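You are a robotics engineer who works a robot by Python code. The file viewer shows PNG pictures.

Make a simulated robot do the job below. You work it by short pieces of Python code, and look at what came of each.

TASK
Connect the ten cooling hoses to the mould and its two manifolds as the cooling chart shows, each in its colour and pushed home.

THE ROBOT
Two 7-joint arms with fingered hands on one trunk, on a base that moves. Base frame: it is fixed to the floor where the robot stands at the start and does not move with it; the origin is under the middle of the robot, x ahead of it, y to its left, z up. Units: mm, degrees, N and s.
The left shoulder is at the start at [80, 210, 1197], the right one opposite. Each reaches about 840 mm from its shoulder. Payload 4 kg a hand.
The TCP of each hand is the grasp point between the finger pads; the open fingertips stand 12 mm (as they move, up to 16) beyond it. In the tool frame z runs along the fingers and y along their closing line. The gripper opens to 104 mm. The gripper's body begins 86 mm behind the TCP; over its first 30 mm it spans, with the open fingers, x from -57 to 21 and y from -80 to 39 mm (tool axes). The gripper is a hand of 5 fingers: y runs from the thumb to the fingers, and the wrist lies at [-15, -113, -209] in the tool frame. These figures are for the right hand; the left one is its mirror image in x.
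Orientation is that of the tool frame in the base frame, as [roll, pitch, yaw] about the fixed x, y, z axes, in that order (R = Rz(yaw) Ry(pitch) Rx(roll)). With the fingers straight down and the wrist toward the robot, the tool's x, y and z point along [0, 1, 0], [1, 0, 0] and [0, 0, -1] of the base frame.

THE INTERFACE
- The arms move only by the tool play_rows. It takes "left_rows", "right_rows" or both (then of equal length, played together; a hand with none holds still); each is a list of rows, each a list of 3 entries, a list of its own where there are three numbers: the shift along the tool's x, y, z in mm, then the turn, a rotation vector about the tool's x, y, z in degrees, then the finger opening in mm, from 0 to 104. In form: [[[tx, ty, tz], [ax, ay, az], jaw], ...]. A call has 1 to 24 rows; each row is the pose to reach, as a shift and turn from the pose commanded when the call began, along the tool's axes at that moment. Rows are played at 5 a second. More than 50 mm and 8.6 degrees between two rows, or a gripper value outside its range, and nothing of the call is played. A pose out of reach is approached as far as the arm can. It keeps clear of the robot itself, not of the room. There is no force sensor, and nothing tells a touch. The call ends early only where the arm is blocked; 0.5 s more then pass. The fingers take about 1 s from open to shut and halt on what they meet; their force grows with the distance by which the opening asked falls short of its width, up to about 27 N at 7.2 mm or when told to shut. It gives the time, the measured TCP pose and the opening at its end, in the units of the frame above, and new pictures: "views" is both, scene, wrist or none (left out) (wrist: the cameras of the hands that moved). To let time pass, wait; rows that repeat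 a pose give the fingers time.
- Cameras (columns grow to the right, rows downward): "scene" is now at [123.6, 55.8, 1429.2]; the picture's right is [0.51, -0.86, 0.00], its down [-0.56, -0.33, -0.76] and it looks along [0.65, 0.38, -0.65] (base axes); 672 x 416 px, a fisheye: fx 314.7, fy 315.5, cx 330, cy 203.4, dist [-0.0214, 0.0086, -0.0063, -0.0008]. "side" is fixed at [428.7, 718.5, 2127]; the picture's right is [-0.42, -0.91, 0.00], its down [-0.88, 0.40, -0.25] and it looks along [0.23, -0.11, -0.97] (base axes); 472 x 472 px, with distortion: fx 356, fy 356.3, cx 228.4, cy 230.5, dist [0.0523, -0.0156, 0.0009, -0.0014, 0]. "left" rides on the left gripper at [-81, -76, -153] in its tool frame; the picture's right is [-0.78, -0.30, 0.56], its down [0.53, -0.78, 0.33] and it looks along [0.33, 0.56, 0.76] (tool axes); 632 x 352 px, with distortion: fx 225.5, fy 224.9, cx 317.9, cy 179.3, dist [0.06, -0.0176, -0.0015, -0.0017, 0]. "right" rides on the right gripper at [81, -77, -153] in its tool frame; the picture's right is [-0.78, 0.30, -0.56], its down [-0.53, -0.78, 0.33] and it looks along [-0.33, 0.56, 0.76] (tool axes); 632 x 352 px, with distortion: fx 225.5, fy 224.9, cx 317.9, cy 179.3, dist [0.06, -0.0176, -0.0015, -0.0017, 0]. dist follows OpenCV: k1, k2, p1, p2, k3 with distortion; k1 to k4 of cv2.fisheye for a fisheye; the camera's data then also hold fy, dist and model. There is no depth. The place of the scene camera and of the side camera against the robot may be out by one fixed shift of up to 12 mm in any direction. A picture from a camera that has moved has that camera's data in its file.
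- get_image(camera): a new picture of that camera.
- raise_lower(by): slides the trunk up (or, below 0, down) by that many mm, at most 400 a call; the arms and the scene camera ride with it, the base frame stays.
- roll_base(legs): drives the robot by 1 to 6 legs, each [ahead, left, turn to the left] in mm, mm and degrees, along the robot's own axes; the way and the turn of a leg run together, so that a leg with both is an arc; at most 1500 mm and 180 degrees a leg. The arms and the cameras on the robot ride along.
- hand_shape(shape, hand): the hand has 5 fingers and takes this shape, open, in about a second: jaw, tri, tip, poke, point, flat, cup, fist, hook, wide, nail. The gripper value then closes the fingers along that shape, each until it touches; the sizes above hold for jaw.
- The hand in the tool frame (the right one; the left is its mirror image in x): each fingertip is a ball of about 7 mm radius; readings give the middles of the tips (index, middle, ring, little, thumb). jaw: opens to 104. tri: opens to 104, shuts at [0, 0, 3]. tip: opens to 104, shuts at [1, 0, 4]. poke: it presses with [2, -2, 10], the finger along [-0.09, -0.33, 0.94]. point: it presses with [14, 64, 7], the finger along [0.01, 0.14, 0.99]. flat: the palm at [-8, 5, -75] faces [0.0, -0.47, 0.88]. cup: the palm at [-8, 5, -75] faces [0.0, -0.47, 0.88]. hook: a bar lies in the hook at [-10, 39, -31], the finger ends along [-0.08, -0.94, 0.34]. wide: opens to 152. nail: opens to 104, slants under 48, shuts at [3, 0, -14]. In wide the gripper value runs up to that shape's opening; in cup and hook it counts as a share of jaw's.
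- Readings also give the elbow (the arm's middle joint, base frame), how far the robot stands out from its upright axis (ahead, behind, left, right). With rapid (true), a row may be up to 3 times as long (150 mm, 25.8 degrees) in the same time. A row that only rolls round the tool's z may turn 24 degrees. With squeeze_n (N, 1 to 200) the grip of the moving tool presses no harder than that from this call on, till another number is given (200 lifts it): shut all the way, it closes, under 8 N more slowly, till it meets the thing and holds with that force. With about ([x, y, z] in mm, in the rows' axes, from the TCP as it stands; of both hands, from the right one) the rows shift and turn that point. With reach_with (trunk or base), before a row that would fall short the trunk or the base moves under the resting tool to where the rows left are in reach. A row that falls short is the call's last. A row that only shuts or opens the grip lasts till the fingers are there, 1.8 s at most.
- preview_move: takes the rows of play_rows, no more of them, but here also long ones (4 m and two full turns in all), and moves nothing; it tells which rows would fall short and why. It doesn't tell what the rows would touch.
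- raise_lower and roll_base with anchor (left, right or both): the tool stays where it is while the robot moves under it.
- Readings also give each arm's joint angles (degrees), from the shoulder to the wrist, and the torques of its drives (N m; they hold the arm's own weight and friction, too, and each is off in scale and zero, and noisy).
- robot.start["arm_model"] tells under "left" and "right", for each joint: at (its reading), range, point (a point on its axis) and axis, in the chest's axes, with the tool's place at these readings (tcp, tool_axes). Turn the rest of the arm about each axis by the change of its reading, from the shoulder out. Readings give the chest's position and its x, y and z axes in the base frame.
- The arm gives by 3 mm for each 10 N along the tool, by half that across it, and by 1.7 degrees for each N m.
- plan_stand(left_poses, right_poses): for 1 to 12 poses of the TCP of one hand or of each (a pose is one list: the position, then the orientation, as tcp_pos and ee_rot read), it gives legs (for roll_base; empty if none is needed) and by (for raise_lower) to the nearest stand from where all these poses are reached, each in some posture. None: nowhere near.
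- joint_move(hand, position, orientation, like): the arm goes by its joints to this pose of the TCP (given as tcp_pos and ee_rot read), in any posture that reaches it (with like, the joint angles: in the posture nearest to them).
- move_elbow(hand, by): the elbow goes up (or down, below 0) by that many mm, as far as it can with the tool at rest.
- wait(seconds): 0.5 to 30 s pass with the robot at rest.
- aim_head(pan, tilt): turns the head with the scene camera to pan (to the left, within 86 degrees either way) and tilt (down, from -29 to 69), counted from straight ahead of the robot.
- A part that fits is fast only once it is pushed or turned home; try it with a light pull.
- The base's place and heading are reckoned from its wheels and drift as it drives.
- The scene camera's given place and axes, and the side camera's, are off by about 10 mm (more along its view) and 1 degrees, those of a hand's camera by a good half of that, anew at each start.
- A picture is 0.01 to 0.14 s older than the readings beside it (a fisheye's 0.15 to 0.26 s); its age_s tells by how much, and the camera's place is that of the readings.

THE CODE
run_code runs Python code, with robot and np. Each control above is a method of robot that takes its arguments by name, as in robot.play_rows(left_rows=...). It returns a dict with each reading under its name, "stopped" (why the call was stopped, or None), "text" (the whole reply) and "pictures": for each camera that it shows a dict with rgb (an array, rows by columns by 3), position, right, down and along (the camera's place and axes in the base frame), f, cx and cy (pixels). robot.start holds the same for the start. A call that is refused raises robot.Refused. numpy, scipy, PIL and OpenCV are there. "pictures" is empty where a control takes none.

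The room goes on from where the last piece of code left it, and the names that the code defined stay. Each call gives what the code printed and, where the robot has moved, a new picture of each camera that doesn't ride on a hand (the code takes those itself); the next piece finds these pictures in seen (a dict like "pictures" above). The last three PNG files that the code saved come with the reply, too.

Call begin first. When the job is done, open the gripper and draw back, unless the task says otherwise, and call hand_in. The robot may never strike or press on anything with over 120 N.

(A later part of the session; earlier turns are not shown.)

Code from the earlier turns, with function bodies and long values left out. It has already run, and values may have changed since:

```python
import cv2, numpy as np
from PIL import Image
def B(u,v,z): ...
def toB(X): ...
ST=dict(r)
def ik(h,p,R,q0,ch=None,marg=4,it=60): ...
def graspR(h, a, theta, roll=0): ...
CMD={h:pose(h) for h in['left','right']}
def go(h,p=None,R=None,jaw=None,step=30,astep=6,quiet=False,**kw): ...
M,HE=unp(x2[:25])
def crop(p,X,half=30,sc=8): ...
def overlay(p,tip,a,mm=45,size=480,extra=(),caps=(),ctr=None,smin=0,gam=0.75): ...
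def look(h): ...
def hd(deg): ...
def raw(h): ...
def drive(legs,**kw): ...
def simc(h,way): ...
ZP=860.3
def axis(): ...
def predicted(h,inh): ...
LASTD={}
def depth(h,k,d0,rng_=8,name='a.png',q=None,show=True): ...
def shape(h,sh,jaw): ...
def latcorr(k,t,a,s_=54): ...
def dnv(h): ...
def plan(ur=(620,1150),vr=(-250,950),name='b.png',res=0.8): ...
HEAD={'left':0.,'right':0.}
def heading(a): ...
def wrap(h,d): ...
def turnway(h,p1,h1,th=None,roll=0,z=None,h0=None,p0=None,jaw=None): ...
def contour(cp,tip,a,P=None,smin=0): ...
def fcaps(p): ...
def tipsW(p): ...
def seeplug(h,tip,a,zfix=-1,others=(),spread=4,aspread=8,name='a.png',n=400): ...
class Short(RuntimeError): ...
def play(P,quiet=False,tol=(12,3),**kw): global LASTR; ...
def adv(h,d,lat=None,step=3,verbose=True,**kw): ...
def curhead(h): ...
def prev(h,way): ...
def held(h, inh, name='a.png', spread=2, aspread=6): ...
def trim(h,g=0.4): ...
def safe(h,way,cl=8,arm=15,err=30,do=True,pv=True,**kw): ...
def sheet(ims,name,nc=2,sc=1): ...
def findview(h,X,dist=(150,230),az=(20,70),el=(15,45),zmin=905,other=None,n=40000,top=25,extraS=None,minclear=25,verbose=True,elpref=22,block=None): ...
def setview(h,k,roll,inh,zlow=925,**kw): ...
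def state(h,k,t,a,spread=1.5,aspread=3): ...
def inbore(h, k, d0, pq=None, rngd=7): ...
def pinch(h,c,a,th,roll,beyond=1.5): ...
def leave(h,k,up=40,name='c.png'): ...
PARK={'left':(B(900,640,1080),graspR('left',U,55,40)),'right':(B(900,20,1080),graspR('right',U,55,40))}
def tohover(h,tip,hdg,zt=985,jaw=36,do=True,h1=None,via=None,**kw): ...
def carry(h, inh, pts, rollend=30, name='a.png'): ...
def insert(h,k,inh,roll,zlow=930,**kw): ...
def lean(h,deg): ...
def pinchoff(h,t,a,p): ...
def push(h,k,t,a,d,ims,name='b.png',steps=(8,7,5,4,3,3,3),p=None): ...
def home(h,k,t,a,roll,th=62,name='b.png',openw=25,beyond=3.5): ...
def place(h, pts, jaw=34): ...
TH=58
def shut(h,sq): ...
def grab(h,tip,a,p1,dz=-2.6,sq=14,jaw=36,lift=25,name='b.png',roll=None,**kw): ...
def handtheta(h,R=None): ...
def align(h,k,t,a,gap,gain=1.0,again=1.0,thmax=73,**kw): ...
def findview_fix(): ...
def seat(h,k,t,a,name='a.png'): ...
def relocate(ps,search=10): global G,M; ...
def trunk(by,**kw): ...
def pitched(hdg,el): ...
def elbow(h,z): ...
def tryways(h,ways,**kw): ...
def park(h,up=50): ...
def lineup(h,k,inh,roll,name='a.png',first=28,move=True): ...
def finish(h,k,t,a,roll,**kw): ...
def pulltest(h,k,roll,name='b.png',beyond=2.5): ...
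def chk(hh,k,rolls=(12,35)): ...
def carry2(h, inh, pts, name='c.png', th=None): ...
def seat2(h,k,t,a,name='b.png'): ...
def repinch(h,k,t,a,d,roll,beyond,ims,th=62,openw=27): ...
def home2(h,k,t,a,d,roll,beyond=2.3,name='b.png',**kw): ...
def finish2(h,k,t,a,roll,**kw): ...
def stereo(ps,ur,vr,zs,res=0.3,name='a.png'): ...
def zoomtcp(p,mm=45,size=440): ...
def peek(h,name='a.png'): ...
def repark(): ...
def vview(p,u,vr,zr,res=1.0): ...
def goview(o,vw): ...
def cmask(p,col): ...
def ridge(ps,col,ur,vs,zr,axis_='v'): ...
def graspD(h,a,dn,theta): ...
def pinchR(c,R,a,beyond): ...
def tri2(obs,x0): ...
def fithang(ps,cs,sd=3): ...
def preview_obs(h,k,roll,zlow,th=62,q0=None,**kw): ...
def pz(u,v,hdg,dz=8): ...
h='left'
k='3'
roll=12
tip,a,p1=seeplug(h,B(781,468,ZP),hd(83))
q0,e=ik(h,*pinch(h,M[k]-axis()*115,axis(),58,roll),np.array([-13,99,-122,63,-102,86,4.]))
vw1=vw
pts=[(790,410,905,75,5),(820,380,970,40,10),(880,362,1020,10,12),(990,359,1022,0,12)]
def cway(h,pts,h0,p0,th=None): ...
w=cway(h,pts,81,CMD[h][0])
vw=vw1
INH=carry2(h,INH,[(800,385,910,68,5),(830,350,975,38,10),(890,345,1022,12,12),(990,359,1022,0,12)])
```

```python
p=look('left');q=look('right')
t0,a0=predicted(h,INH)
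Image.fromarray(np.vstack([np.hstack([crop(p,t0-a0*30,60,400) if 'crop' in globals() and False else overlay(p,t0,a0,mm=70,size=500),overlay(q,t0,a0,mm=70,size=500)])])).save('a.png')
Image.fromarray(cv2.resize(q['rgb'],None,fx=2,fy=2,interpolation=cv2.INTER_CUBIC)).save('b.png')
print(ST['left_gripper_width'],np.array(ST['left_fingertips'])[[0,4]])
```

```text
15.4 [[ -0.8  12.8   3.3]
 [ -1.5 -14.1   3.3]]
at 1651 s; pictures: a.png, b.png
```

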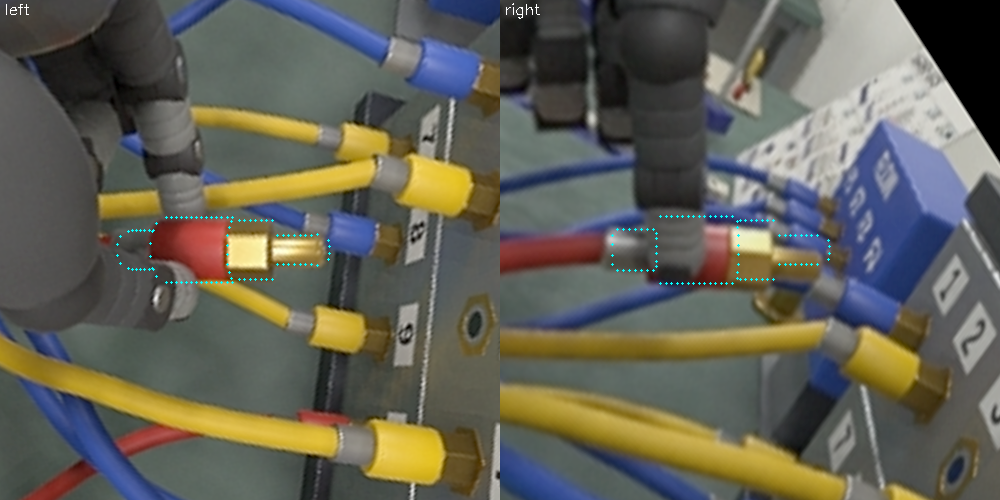

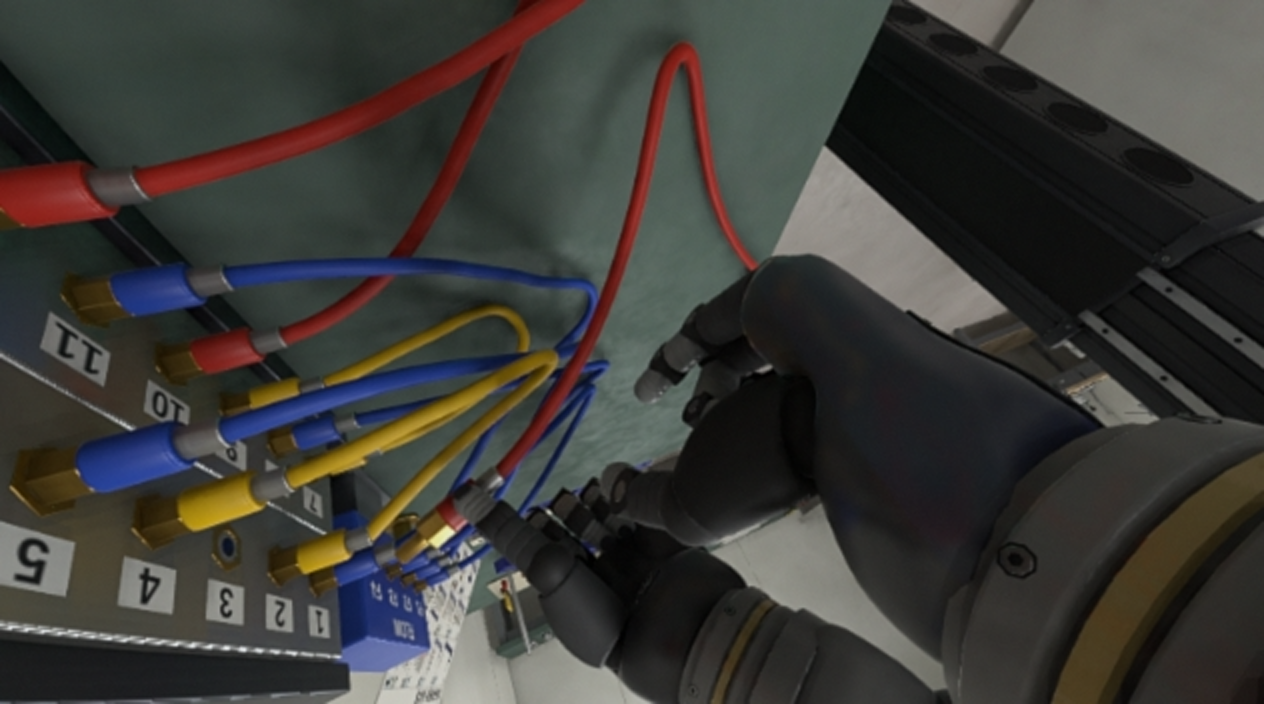

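```python
park('right')
w=cway(h,[(930,315,1015,18,8),(872,275,950,36,4),(858,266,890,40,0)],0,CMD[h][0])
safe(h,w,step=24,astep=5);HEAD[h]=40
go(h,B(856,264,866),step=9,quiet=True)
INH=held(h,INH,'a.png',spread=2,aspread=14)
sc=plan(ur=(600,1150))
```

```text
no: (135.3, 'mtop', 15) 8 every row is in reach
  no: (128.2, 'mtop', 15) -36 right hand would fall short: row 8, 9, 10, 11, 12 (row 8: the arm would meet the robot's body; short by 6.0 mm and 8.0 degrees; another posture of the
  no: (127.1, 'mtop', 15) -42 right hand would fall short: row 8, 9, 10, 11, 12 (row 8: the arm would meet the other arm; short by 7.0 mm and 8.0 degrees; another posture of the ar
Traceback (most recent call last):
  File "code248", line 1, in <module>
    park('right')
    ~~~~^^^^^^^^^
  File "code105", line 10, in park
    tryways(h,[[(p0+B(-20,0,up),None,None),(*PARK[h],None)],[(p0+B(-10,0,up),Rr,None),(*PARK[h],None)],[(p0+B(0,0,up),Rr,None),(B(940,325+m*200,1020),Rr,None),(*PARK[h],None)]],step=40,astep=7,quiet=True);HEAD[h]=0
    ~~~~~~~^^^^^^^^^^^^^^^^^^^^^^^^^^^^^^^^^^^^^^^^^^^^^^^^^^^^^^^^^^^^^^^^^^^^^^^^^^^^^^^^^^^^^^^^^^^^^^^^^^^^^^^^^^^^^^^^^^^^^^^^^^^^^^^^^^^^^^^^^^^^^^^^^^^^^^^^^^^^^^^^^^^^^^^^^^^^^^^^^^^^^^^^^^^^^^^^^
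  File "code105", line 7, in tryways
    raise RuntimeError('no way')
RuntimeError: no way
at 1651 s; pictures: scene, side
```

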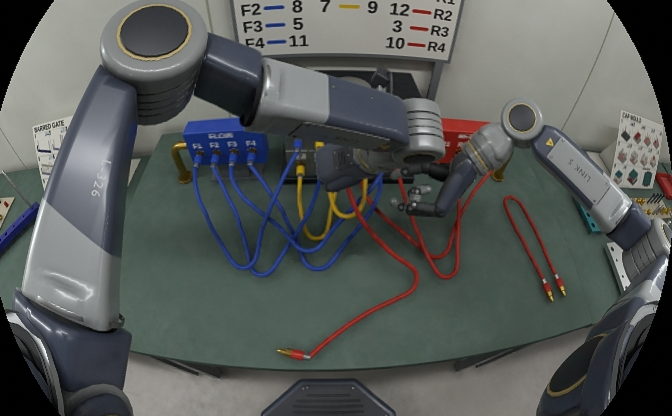

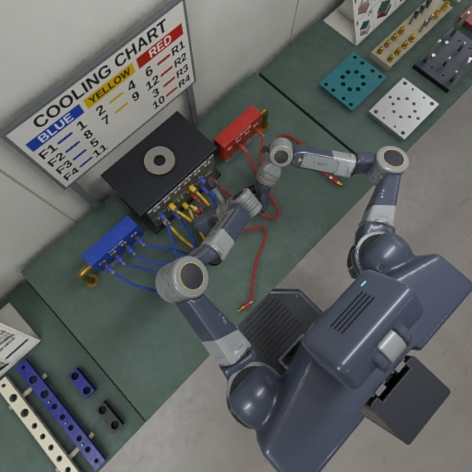

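```python
o='right'
safe(o,[(CMD[o][0]+B(-10,-90,0),None,None),(*PARK[o],None)],step=45,astep=8);HEAD[o]=0
w=cway(h,[(930,315,1015,18,8),(872,275,950,36,4),(858,266,890,40,0)],0,CMD[h][0])
safe(h,w,step=24,astep=5);HEAD[h]=40
go(h,B(856,264,866),step=9,quiet=True)
INH=held(h,INH,'a.png',spread=2,aspread=14)
sc=plan(ur=(600,1150))
```

```text
right at [ 878.    76.1 1078.9] dev [ 0.7 -0.6 -1.1] [-0.3  0.1  0.1] w 30.9 q [  91   97  -85  124 -100   69  -31] elb [ 503. -123. 1279.]
check {'clear': (28.9, 'table', 0), 'err': 9.8, 'marg': 4, 'q': [-56, 75, -143, 6, -58, 111, 20], 'arm': 23} left hand would fall short: row 8, 9, 10, 11 (row 8: the arm would meet the other arm; short by 9.0 mm and 2.0 degrees; no clear posture reaches the last pose from here; it does with the base 0.0 mm ahead and -100.0 to the left; it does with the tool turned by [-6.0, -11.0, -8.0] degrees about the base axes; with reach_with the robot looks for a place from which the rows are in reach)
Traceback (most recent call last):
  File "code249", line 4, in <module>
    safe(h,w,step=24,astep=5);HEAD[h]=40
    ~~~~^^^^^^^^^^^^^^^^^^^^^
  File "code64", line 8, in safe
    if do: raise RuntimeError('path not safe')
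           ^^^^^^^^^^^^^^^^^^^^^^^^^^^^^^^^^^^
RuntimeError: path not safe
at 1654 s; pictures: scene, side
```

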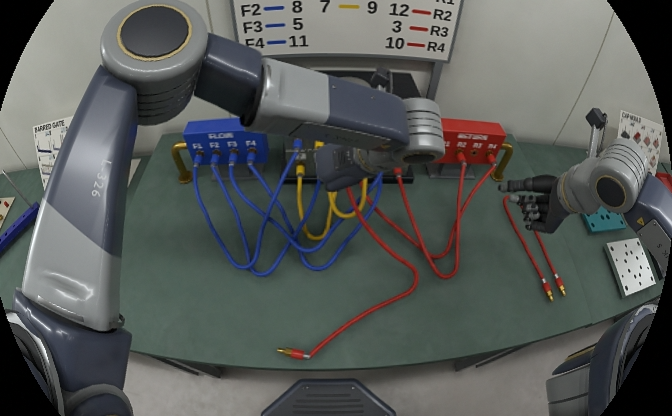

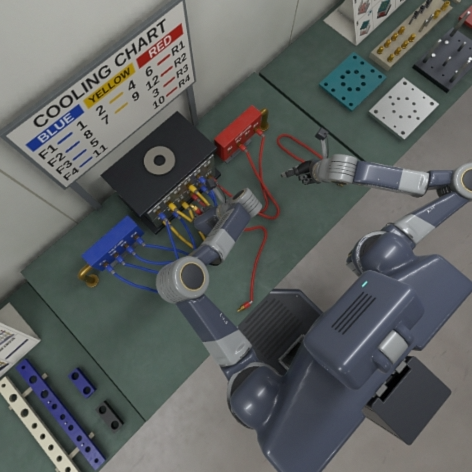

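```python
for (u,v,hh,ro) in [(850,285,20,12),(850,285,10,15),(830,300,25,12),(810,310,35,10),(800,330,45,10),(830,290,20,20)]:
    w=cway(h,[(925,325,1015,hh*0.4,12),(u+15,v+8,950,hh,ro),(u,v,890,hh,ro),(u,v,864,hh,ro)],0,CMD[h][0])
    print((u,v,hh,ro),simc(h,w),prev(h,w)[:90])
```

```text
(850, 285, 20, 12) {'clear': (-2.0, 'table', 0), 'err': 0.0, 'marg': 16, 'q': [-38, 83, -126, 53, -88, 92, 36], 'arm': 88} every row is in reach
(850, 285, 10, 15) {'clear': (-2.9, 'table', 0), 'err': 0.0, 'marg': 18, 'q': [-34, 85, -127, 64, -94, 87, 36], 'arm': 115} every row is in reach
(830, 300, 25, 12) {'clear': (-2.0, 'table', 0), 'err': 0.0, 'marg': 15, 'q': [-37, 83, -125, 57, -86, 93, 43], 'arm': 101} every row is in reach
(810, 310, 35, 10) {'clear': (-1.5, 'table', 0), 'err': 0.0, 'marg': 11, 'q': [-38, 82, -124, 53, -80, 97, 49], 'arm': 95} every row is in reach
(800, 330, 45, 10) {'clear': (-1.5, 'table', 0), 'err': 0.0, 'marg': 11, 'q': [-35, 81, -123, 55, -76, 98, 56], 'arm': 98} every row is in reach
(830, 290, 20, 20) {'clear': (-4.2, 'table', 0), 'err': 0.0, 'marg': 18, 'q': [-33, 86, -126, 67, -92, 86, 48], 'arm': 114} every row is in reach
at 1654 s; pictures: scene, side
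```

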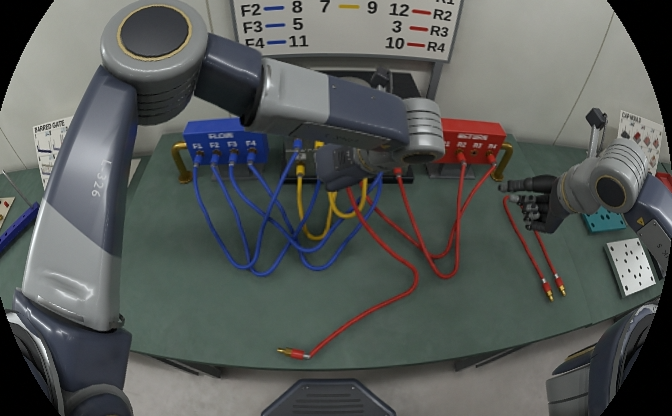

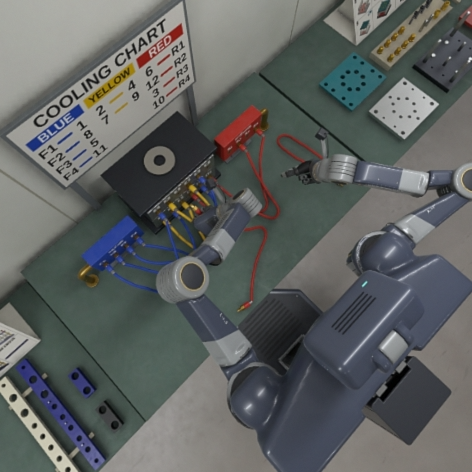

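```python
u,v,hh,ro=858,282,24,10
w=cway(h,[(930,322,1012,hh*0.4,12),(u+15,v+6,950,hh,ro),(u,v,890,hh,ro)],0,CMD[h][0])
safe(h,w,step=24,astep=5);HEAD[h]=hh
go(h,B(u,v,868),step=9,quiet=True)
INH=held(h,INH,'a.png',spread=2,aspread=14)
sc=plan(ur=(600,1150))
```

```text
left at [856.5 281.3 891.8] dev [-1.5 -0.7  1.8] [-0.2  0.2 -0.2] w 15.3 q [ -39   84 -124   49  -85   98   35] elb [ 769.  416. 1231.]
held c [-3.8 -1.4  5.9] theta 66.2 yaw 1.1 sc 42 w 15.3
at 1658 s; pictures: scene, side, a.png, b.png
```

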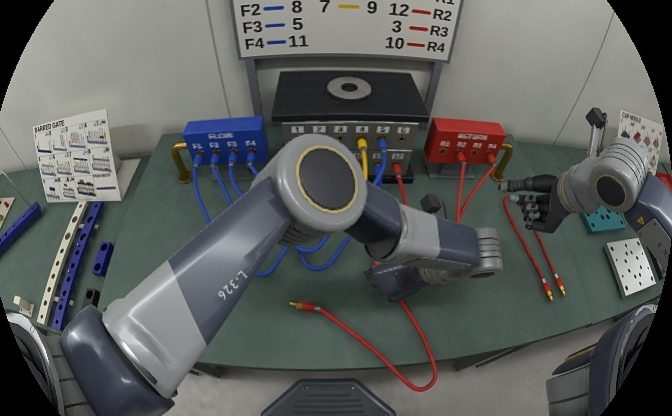

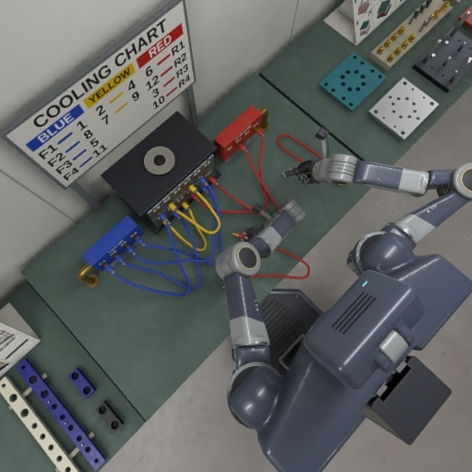

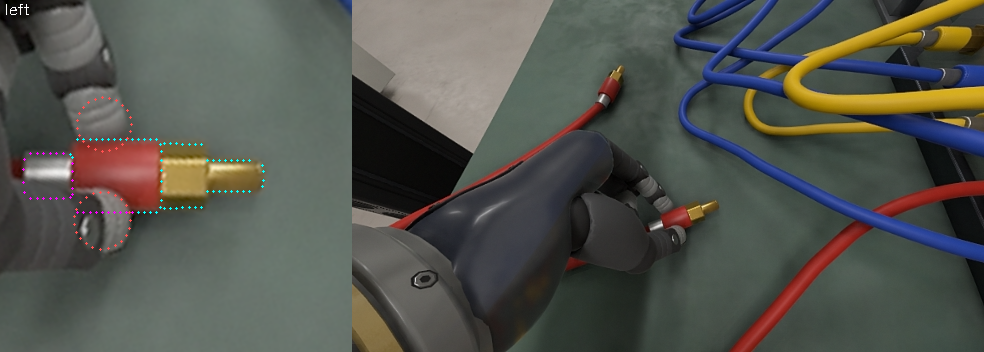

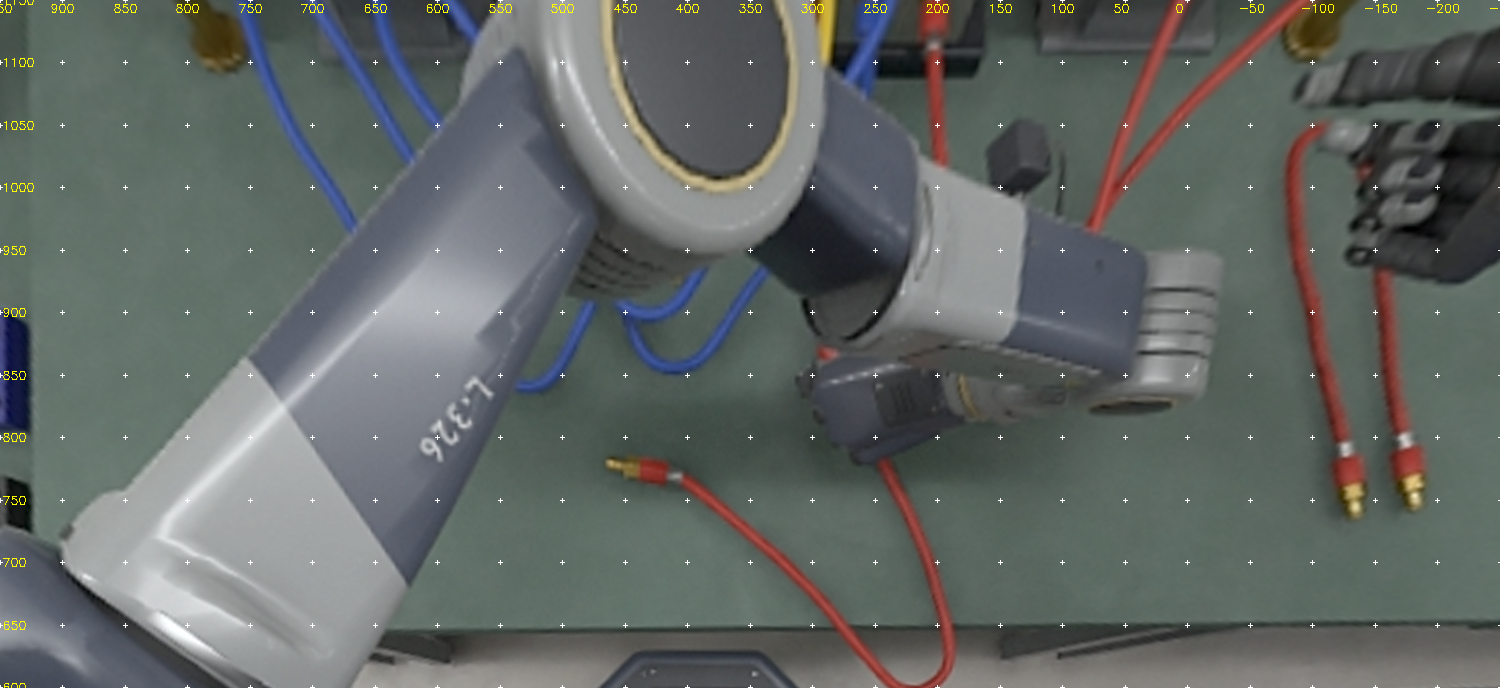

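```python
go(h,B(893,272,867),step=12,quiet=True);go(h,B(893,272,863.5),step=9,quiet=True)
go(h,jaw=28,quiet=True);go(h,CMD[h][0]+B(-10,-5,60),step=15,quiet=True)
safe(h,[(B(850,300,1020),graspR(h,hd(10),TH,15),None),(B(840,480,1060),graspR(h,hd(0),TH,30),None),(*PARK[h],None)],step=40,astep=7);HEAD[h]=0
sc=plan(ur=(600,1150))
```

```text
left at [ 878.9  695.5 1080.2] dev [ 1.5 -1.2  0.2] [ 0.  -0.1 -0. ] w 28.7 q [  90   90  -84  124 -104   74  -32] elb [ 507.  898. 1252.]
at 1667 s; pictures: scene, side, b.png
```

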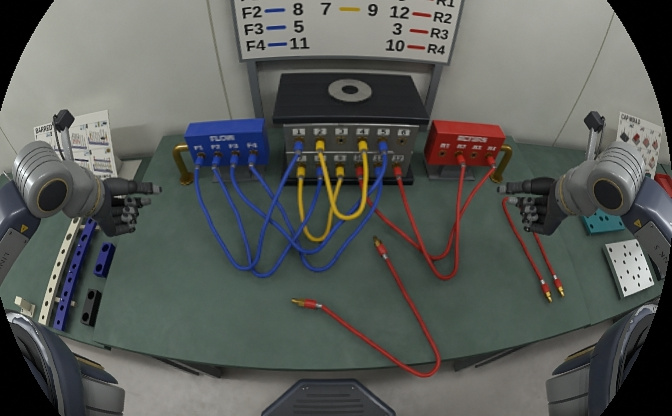

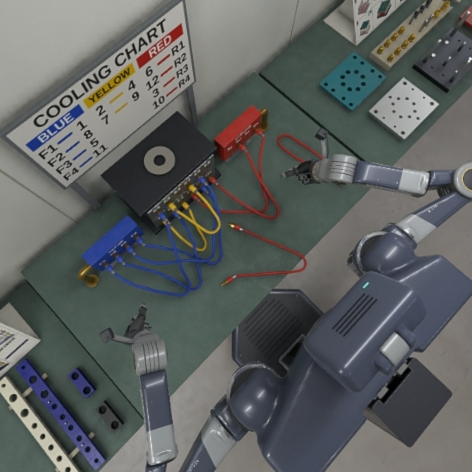

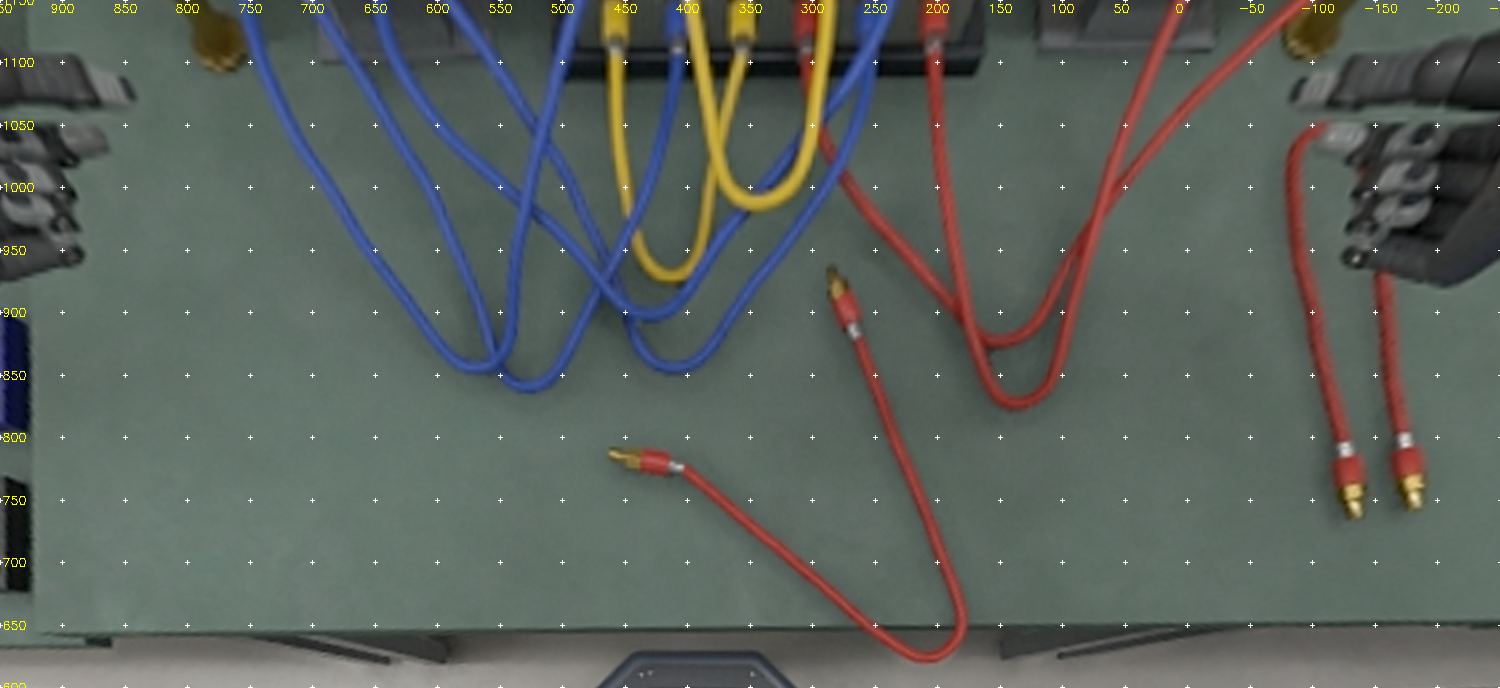

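```python
h='right';k='R3';roll=12
q0,e=ik(h,*pinch(h,M[k]-axis()*115,axis(),58,roll),np.array([54,91,-113,90,-133,66,-22.]))
vw=preview_obs(h,k,roll,zlow=965,n=60000,q0=q0)
```

```text
view: tcp [985. 120. 998.] cam [ 993.  277. 1104.] d 304 el 28 q [ -13.   72.  -80.   59. -115.   52.   19.] 15050 150
at 1667 s; pictures: none, as the robot has not moved
```

```python
drive([[0,-120,0]])
repark(); LASTD.clear(); relocate([raw('left'),raw('right')],search=14)
print(toB(CMD['left'][0]),toB(CMD['right'][0]),toB(PARK['left'][0]),toB(PARK['right'][0]))
sc=plan(ur=(600,1150))
```

```text
drive None [ 448.9  261.8 1253.8] [332.0, 399.9, 20.1]
relocate [1.5, -0.99, -0.13, 0.04] [10, 8] 0.32
[ 878.   571.2 1080.7] [ 877.3  -48.2 1080.1] [ 878.5  574.8 1080. ] [ 878.5  -45.2 1080. ]
at 1668 s; pictures: scene, side, b.png
```

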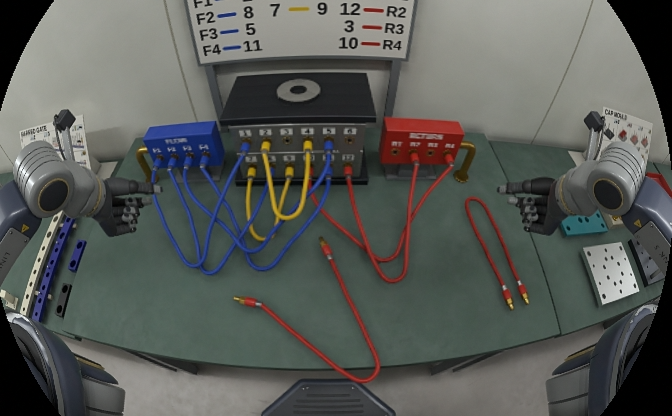

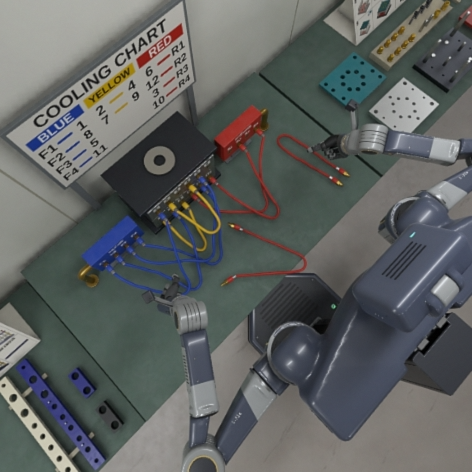

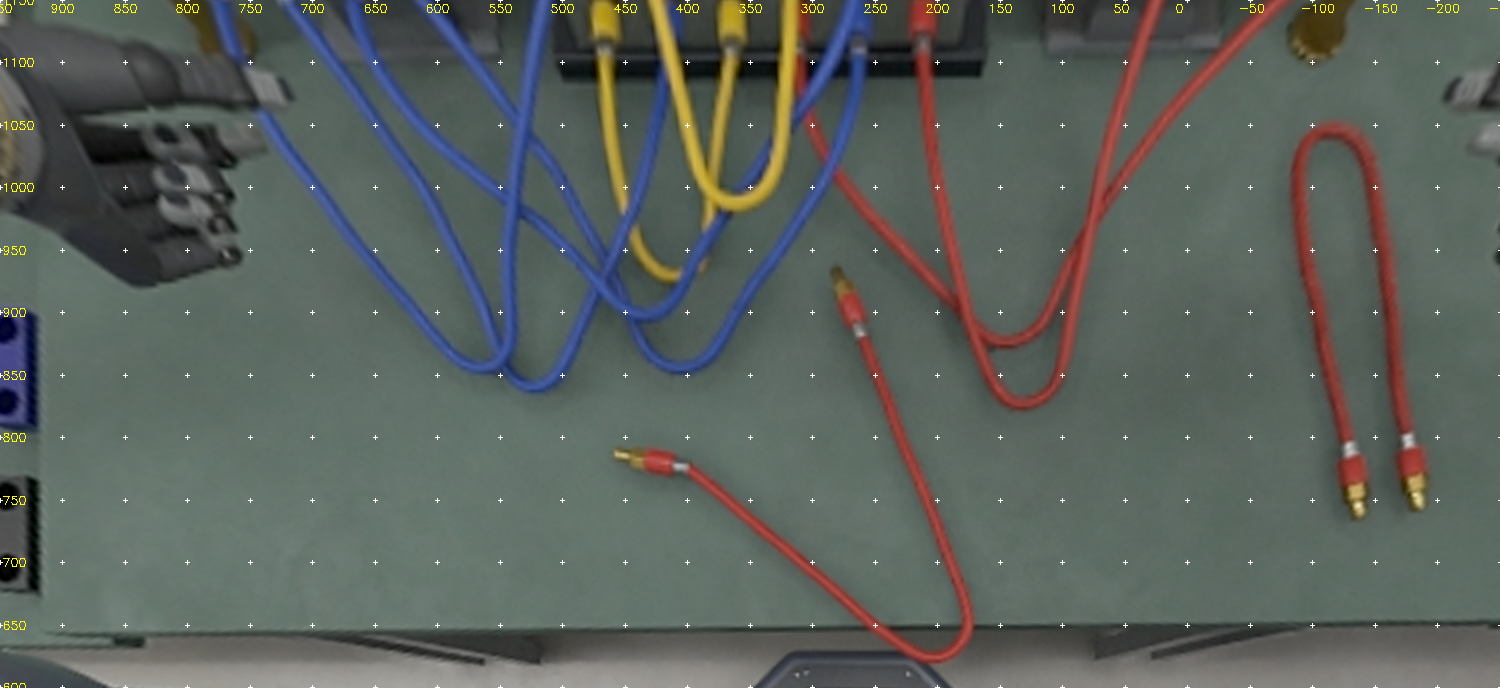

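```python
h='right';k='R3';roll=12
tohover(h,B(936,282,ZP),20,via=(860,150,1020),zt=985,jaw=32); tip,a,p1=seeplug(h,B(936,282,ZP),hd(20))
q0,e=ik(h,*pinch(h,M[k]-axis()*115,axis(),58,roll),np.array([40,91,-113,90,-133,66,-22.]))
vw=preview_obs(h,k,roll,zlow=965,n=60000,q0=q0)
pts=[(890,245,930,14,5),(900,170,985,2,10),(940,70,995,-8,12),(995,24,990,0,12)]
w=cway(h,pts,20,CMD[h][0]);print(simc(h,w),prev(h,w))
```

```text
right at [886.3 288.1 908.1] dev [1.5 1.3 0.1] [-0.   0.1 -0.2] w 31.9 q [ -16   86 -125   89 -121   95   15] elb [ 820.  120. 1248.]
plug tip [937.1 284.3 860.3] heading 21.4 pitch 0.0 score 54.0 marks 3 [ 2.   1.5  0.1  0.   0.1 -0. ]
view: tcp [ 918.  107. 1000.] cam [1001.  260. 1075.] d 276 el 25 q [ 14.  66. -81.  76. -84.  61. -15.] 14917 144
{'clear': (55.8, 'table', 0), 'err': 0.0, 'marg': 20, 'q': [35, 103, -119, 100, -118, 75, -2], 'arm': 197} every row is in reach
at 1672 s; pictures: scene, side, a.png
```

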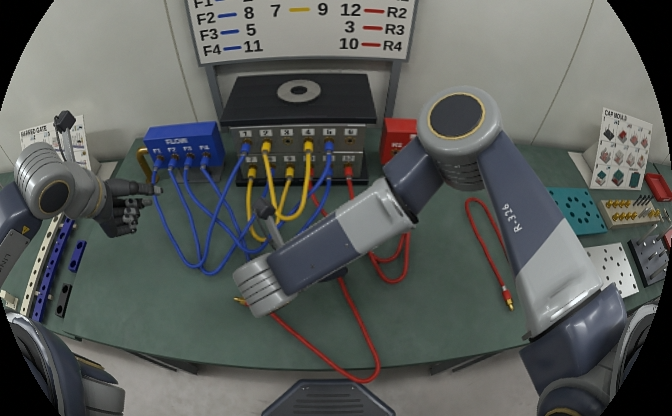

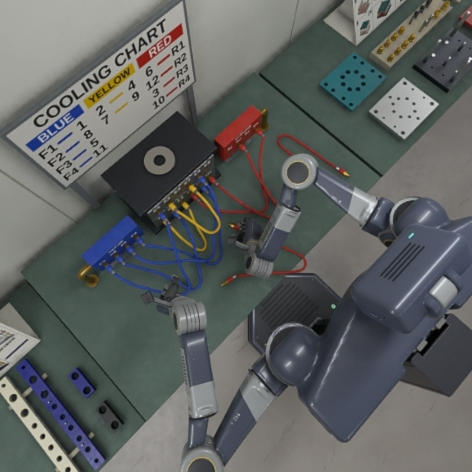

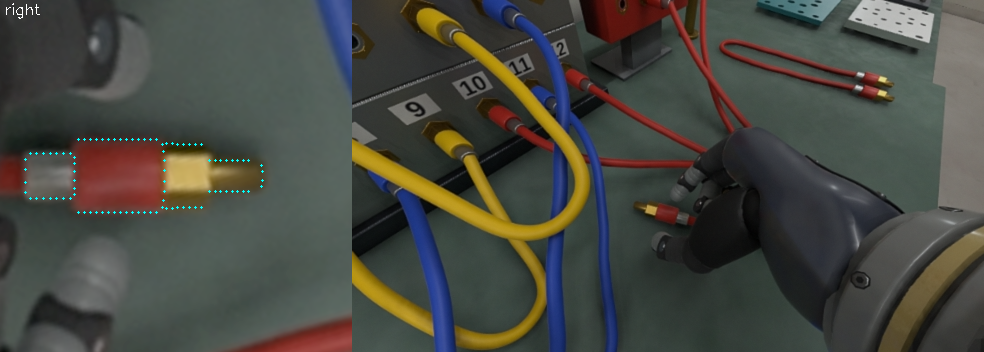

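```python
INH=grab(h,tip,a,p1,dz=-2.8,jaw=30)
INH=carry2(h,INH,[(890,245,925,14,5),(900,170,950,2,10),(935,75,968,-8,12),(995,24,980,0,12)])
goview('left',vw)
```

```text
width 13.0 12.0 dev [ 0.6 -0.1  1. ] [[1.3, 11.5, 4.2], [-0.3, -17.1, 2.5]]
held c [ 4.  -3.5  5.6] theta 58.5 yaw -1.8 sc 43 w 12.0
right at [996.5  24.  978.9] dev [ 1.5  0.  -1.1] [-0.5 -0.3  0. ] w 14.3 q [  34  102 -122   99 -120   73    0] elb [ 759. -121. 1337.]
held c [ 5.8 -2.4  5.3] theta 72.5 yaw 1.0 sc 42 w 14.3
left at [ 920.7  106.2 1000.1] dev [ 3.2 -1.3 -0.1] [ 0.2 -0.1 -0.1] w 28.7 q [ 14  66 -82  77 -84  60 -15] elb [ 785.  558. 1136.]
at 1686 s; pictures: scene, side, b.png, c.png
```

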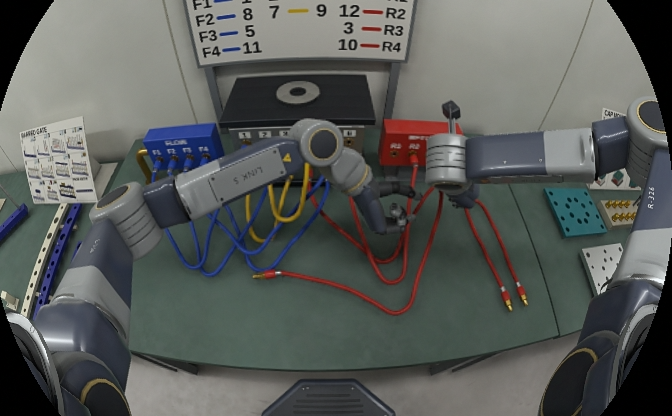

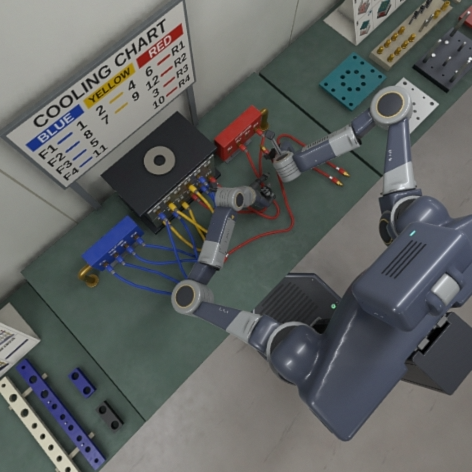

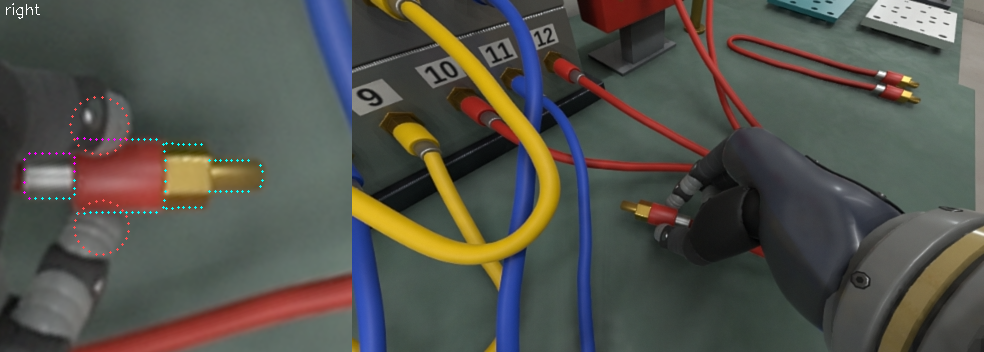

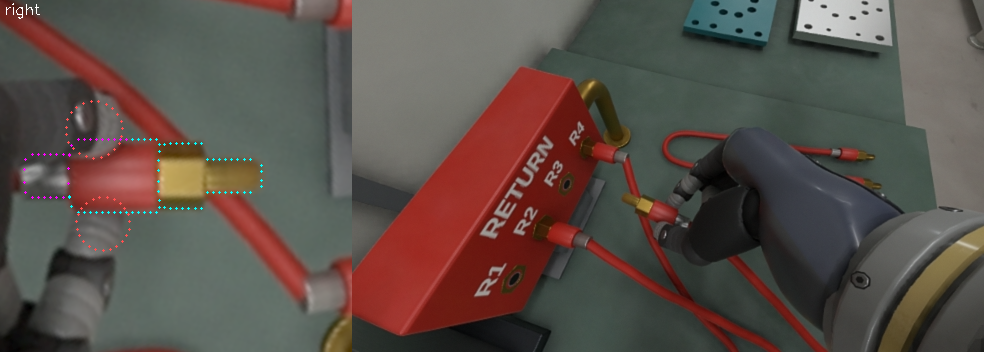

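```python
t,a=lineup(h,k,INH,roll)
```

```text
tip [1076.8   22.4  960.5] head -1.0 pitch 0.7 sc 40 | in hand c [ 5.1 -2.1  5.2] theta 73.6 yaw 2.3 w 10.9 t 1687.3
   rel [-27.8  -1.3  -0.4] 6 3
tip [1089.    23.9  962.2] head -0.2 pitch 1.2 sc 39 | in hand c [ 5.2 -2.6  4.2] theta 74.3 yaw 2.5 w 10.9 t 1688.1
   rel [-15.7   0.2   1.3] 4 3
tip [1099.4   23.8  961.4] head 0.1 pitch 1.6 sc 36 | in hand c [ 5.2 -2.6  4.2] theta 74.8 yaw 2.4 w 10.9 t 1689.5
   rel [-5.2  0.   0.5] 3 3
at 1689 s; pictures: scene, side, a.png
```

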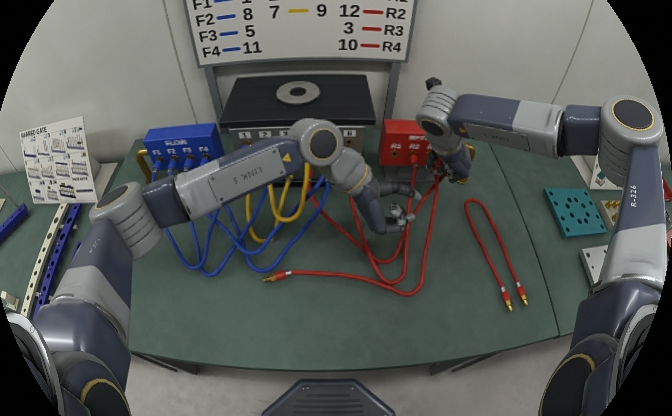

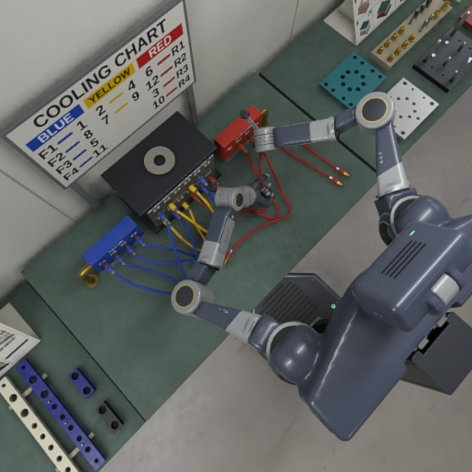

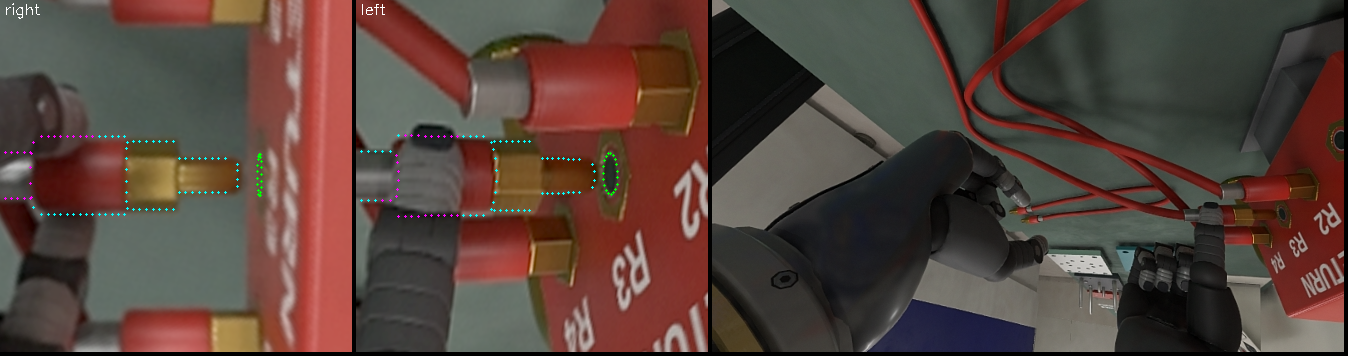

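```python
finish2(h,k,t,a,roll)
```

```text
R3 depth 4.9 head -1.6 pitch 0.1 sc 0.40 marks 0 2 dev [-0.9  1.9  0.1] w 13.1
     grip [41.2  1.   2.3 13. ]
  R3 depth 7.1 head -0.5 pitch 0.5 sc 0.38 marks 0 2 dev [-1.9  0.3  0.4] w 11.9
     grip [40.6  0.7  1.4 12.5]
  R3 depth 4.6 head -0.6 pitch 7.5 sc 0.43 marks 0 2 dev [-0.6  1.8 -0.6] w 28.9
  R3 depth 3.7 head -2.5 pitch 5.8 sc 0.57 marks 4 2 dev [0.6 1.1 0.6] w 29.3
  R3 depth 3.5 head -5.8 pitch 6.0 sc 0.57 marks 4 2 dev [-0.5  1.4  0.6] w 5.2
     pinch [55.7  2.6  2.   6.8]
  R3 depth 3.9 head -3.2 pitch 2.0 sc 0.54 marks 4 2 dev [-2.3  1.7  0. ] w 2.7
  R3 depth 6.3 head 0.3 pitch 1.0 sc 0.58 marks 4 2 dev [-1.8  1.6  0.4] w 2.7
  R3 depth 8.3 head 1.1 pitch 1.4 sc 0.58 marks 4 2 dev [-4.7 -0.1 -1.1] w 2.7
     pinch [53.6  2.3  1.3  7.4]
  R3 depth 8.6 head 2.2 pitch 1.7 sc 0.58 marks 4 2 dev [-7.8  0.2 -1.6] w 2.3
     pinch [53.   2.1  1.4  6.7]
  R3 depth 9.2 head 2.7 pitch 2.3 sc 0.58 marks 4 2 dev [-12.   -1.6  -0.6] w 2.3
     pinch [52.4  1.   0.8  6.7]
  R3 depth 10.4 head 2.7 pitch 1.3 sc 0.58 marks 3 2 dev [-13.3  -3.2  -2.4] w 2.3
     pinch [51.7  1.3  1.3  7.7]
  R3 depth 14.2 head 2.2 pitch -0.1 sc 0.53 marks 3 2 dev [-14.   -2.3  -1.5] w 2.4
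     pinch [52.3  0.9  0.7  7.2]
  R3 depth 14.0 head -1.3 pitch -1.1 sc 0.43 marks 3 2 dev [-7.7 -1.7  0. ] w 2.4
  R3 depth 13.7 head -2.4 pitch 0.2 sc 0.45 marks 3 2 dev [-0.8 -1.1  0.2] w 0.5
  pull [-1.6 -0.4  0.3]
  R3 depth 13.3 head -4.3 pitch -0.8 sc 0.47 marks 3 2 dev [ 0.9  0.4 -0.3] w 24.5
at 1709 s; pictures: scene, side, b.png, c.png
```

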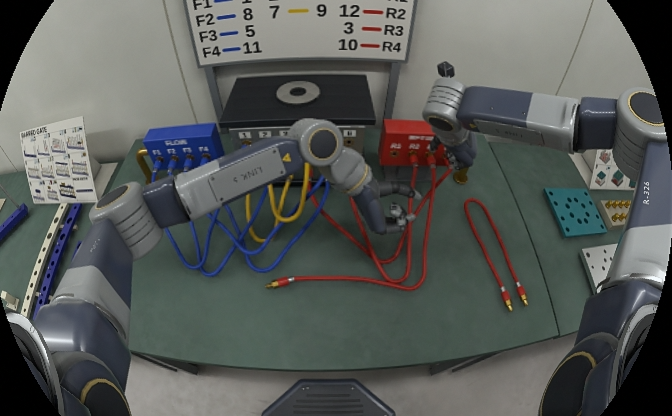

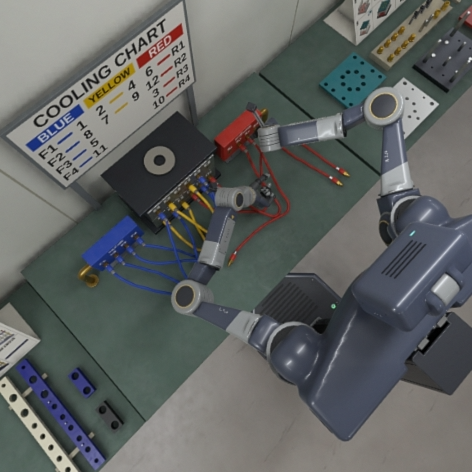

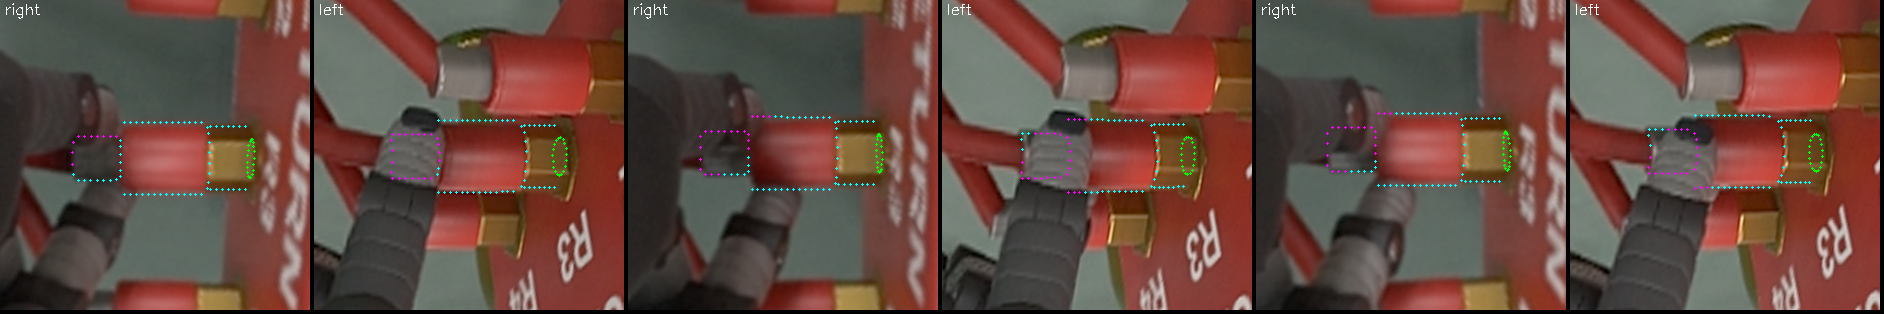

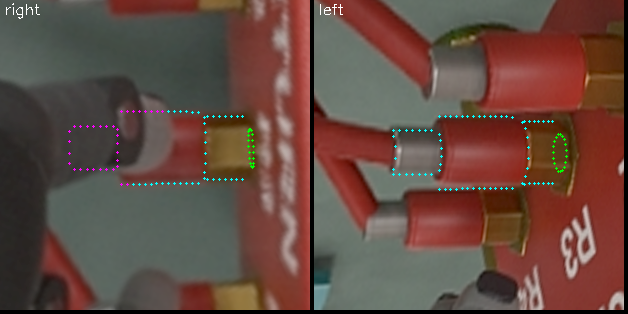

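```python
pulltest(h,k,roll,beyond=2.8)
```

```text
R3 depth 13.3 head -4.4 pitch -0.9 sc 0.47 marks 3 2 dev [ 0.9  0.4 -0.3] w 24.5
  R3 depth 13.7 head -2.9 pitch -0.0 sc 0.57 marks 4 2 dev [-0.4  1.6 -0.8] w 24.5
  R3 depth 13.8 head -2.4 pitch -0.1 sc 0.58 marks 4 2 dev [-1.2  0.8 -0.2] w 4.4
[55.5  2.5  2.   9. ]
  R3 depth 13.7 head -2.0 pitch -0.0 sc 0.57 marks 4 2 dev [3.7 0.7 0.7] w 4.2
  pull [-10.4   0.2   0.6] [55.7  1.5  1.6  8. ]
  R3 depth 13.7 head -2.6 pitch -0.7 sc 0.57 marks 3 2 dev [ 0.2 -0.5  0.1] w 26.3
at 1719 s; pictures: scene, side, b.png, c.png
```

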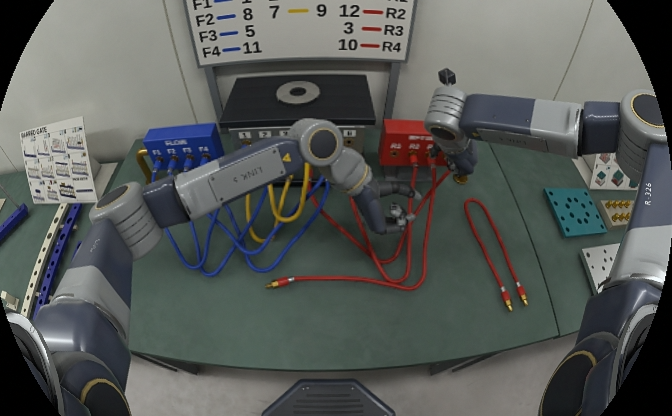

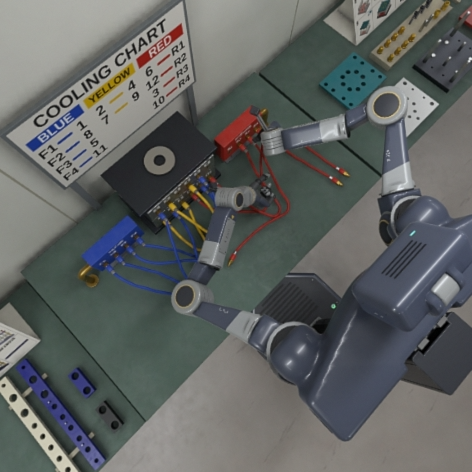

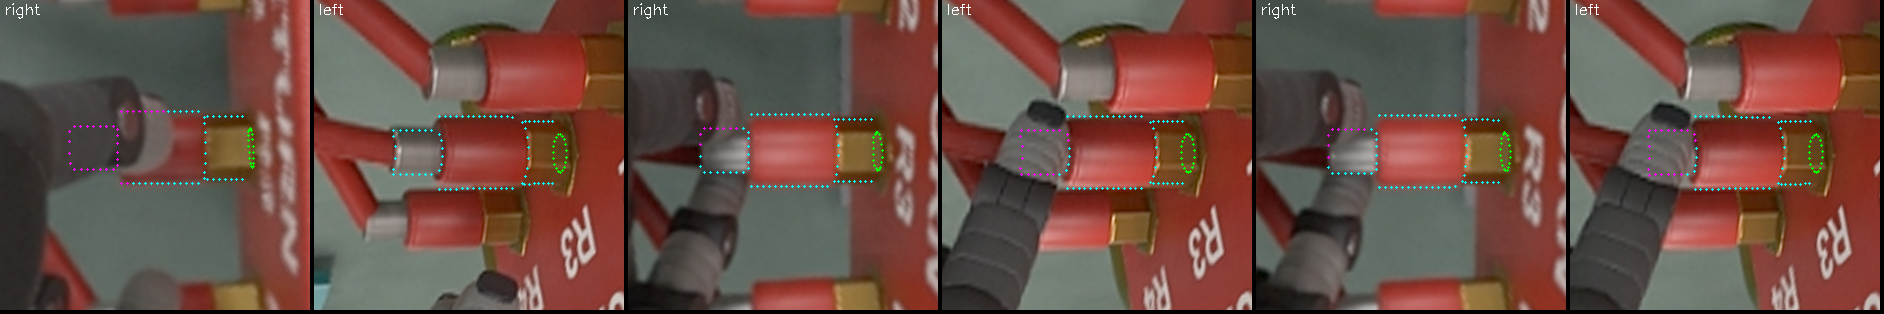

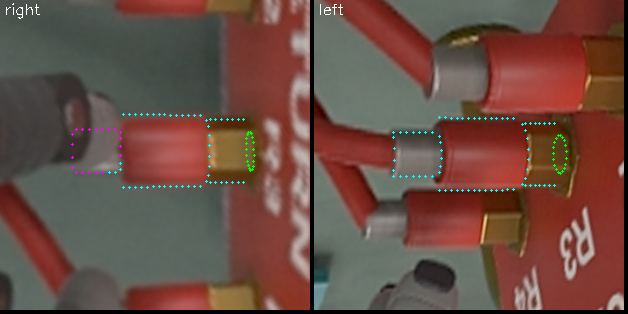

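```python
def park2(h):
    m=1 if h=='left' else -1
    try: park(h)
    except RuntimeError:
        safe(h,[(CMD[h][0]+B(-10,90*m,10),None,None),(*PARK[h],None)],step=45,astep=8);HEAD[h]=0
park2('left');park2('right');sc=plan(ur=(600,1150))
```

```text
at 1725 s; pictures: scene, side, b.png
```

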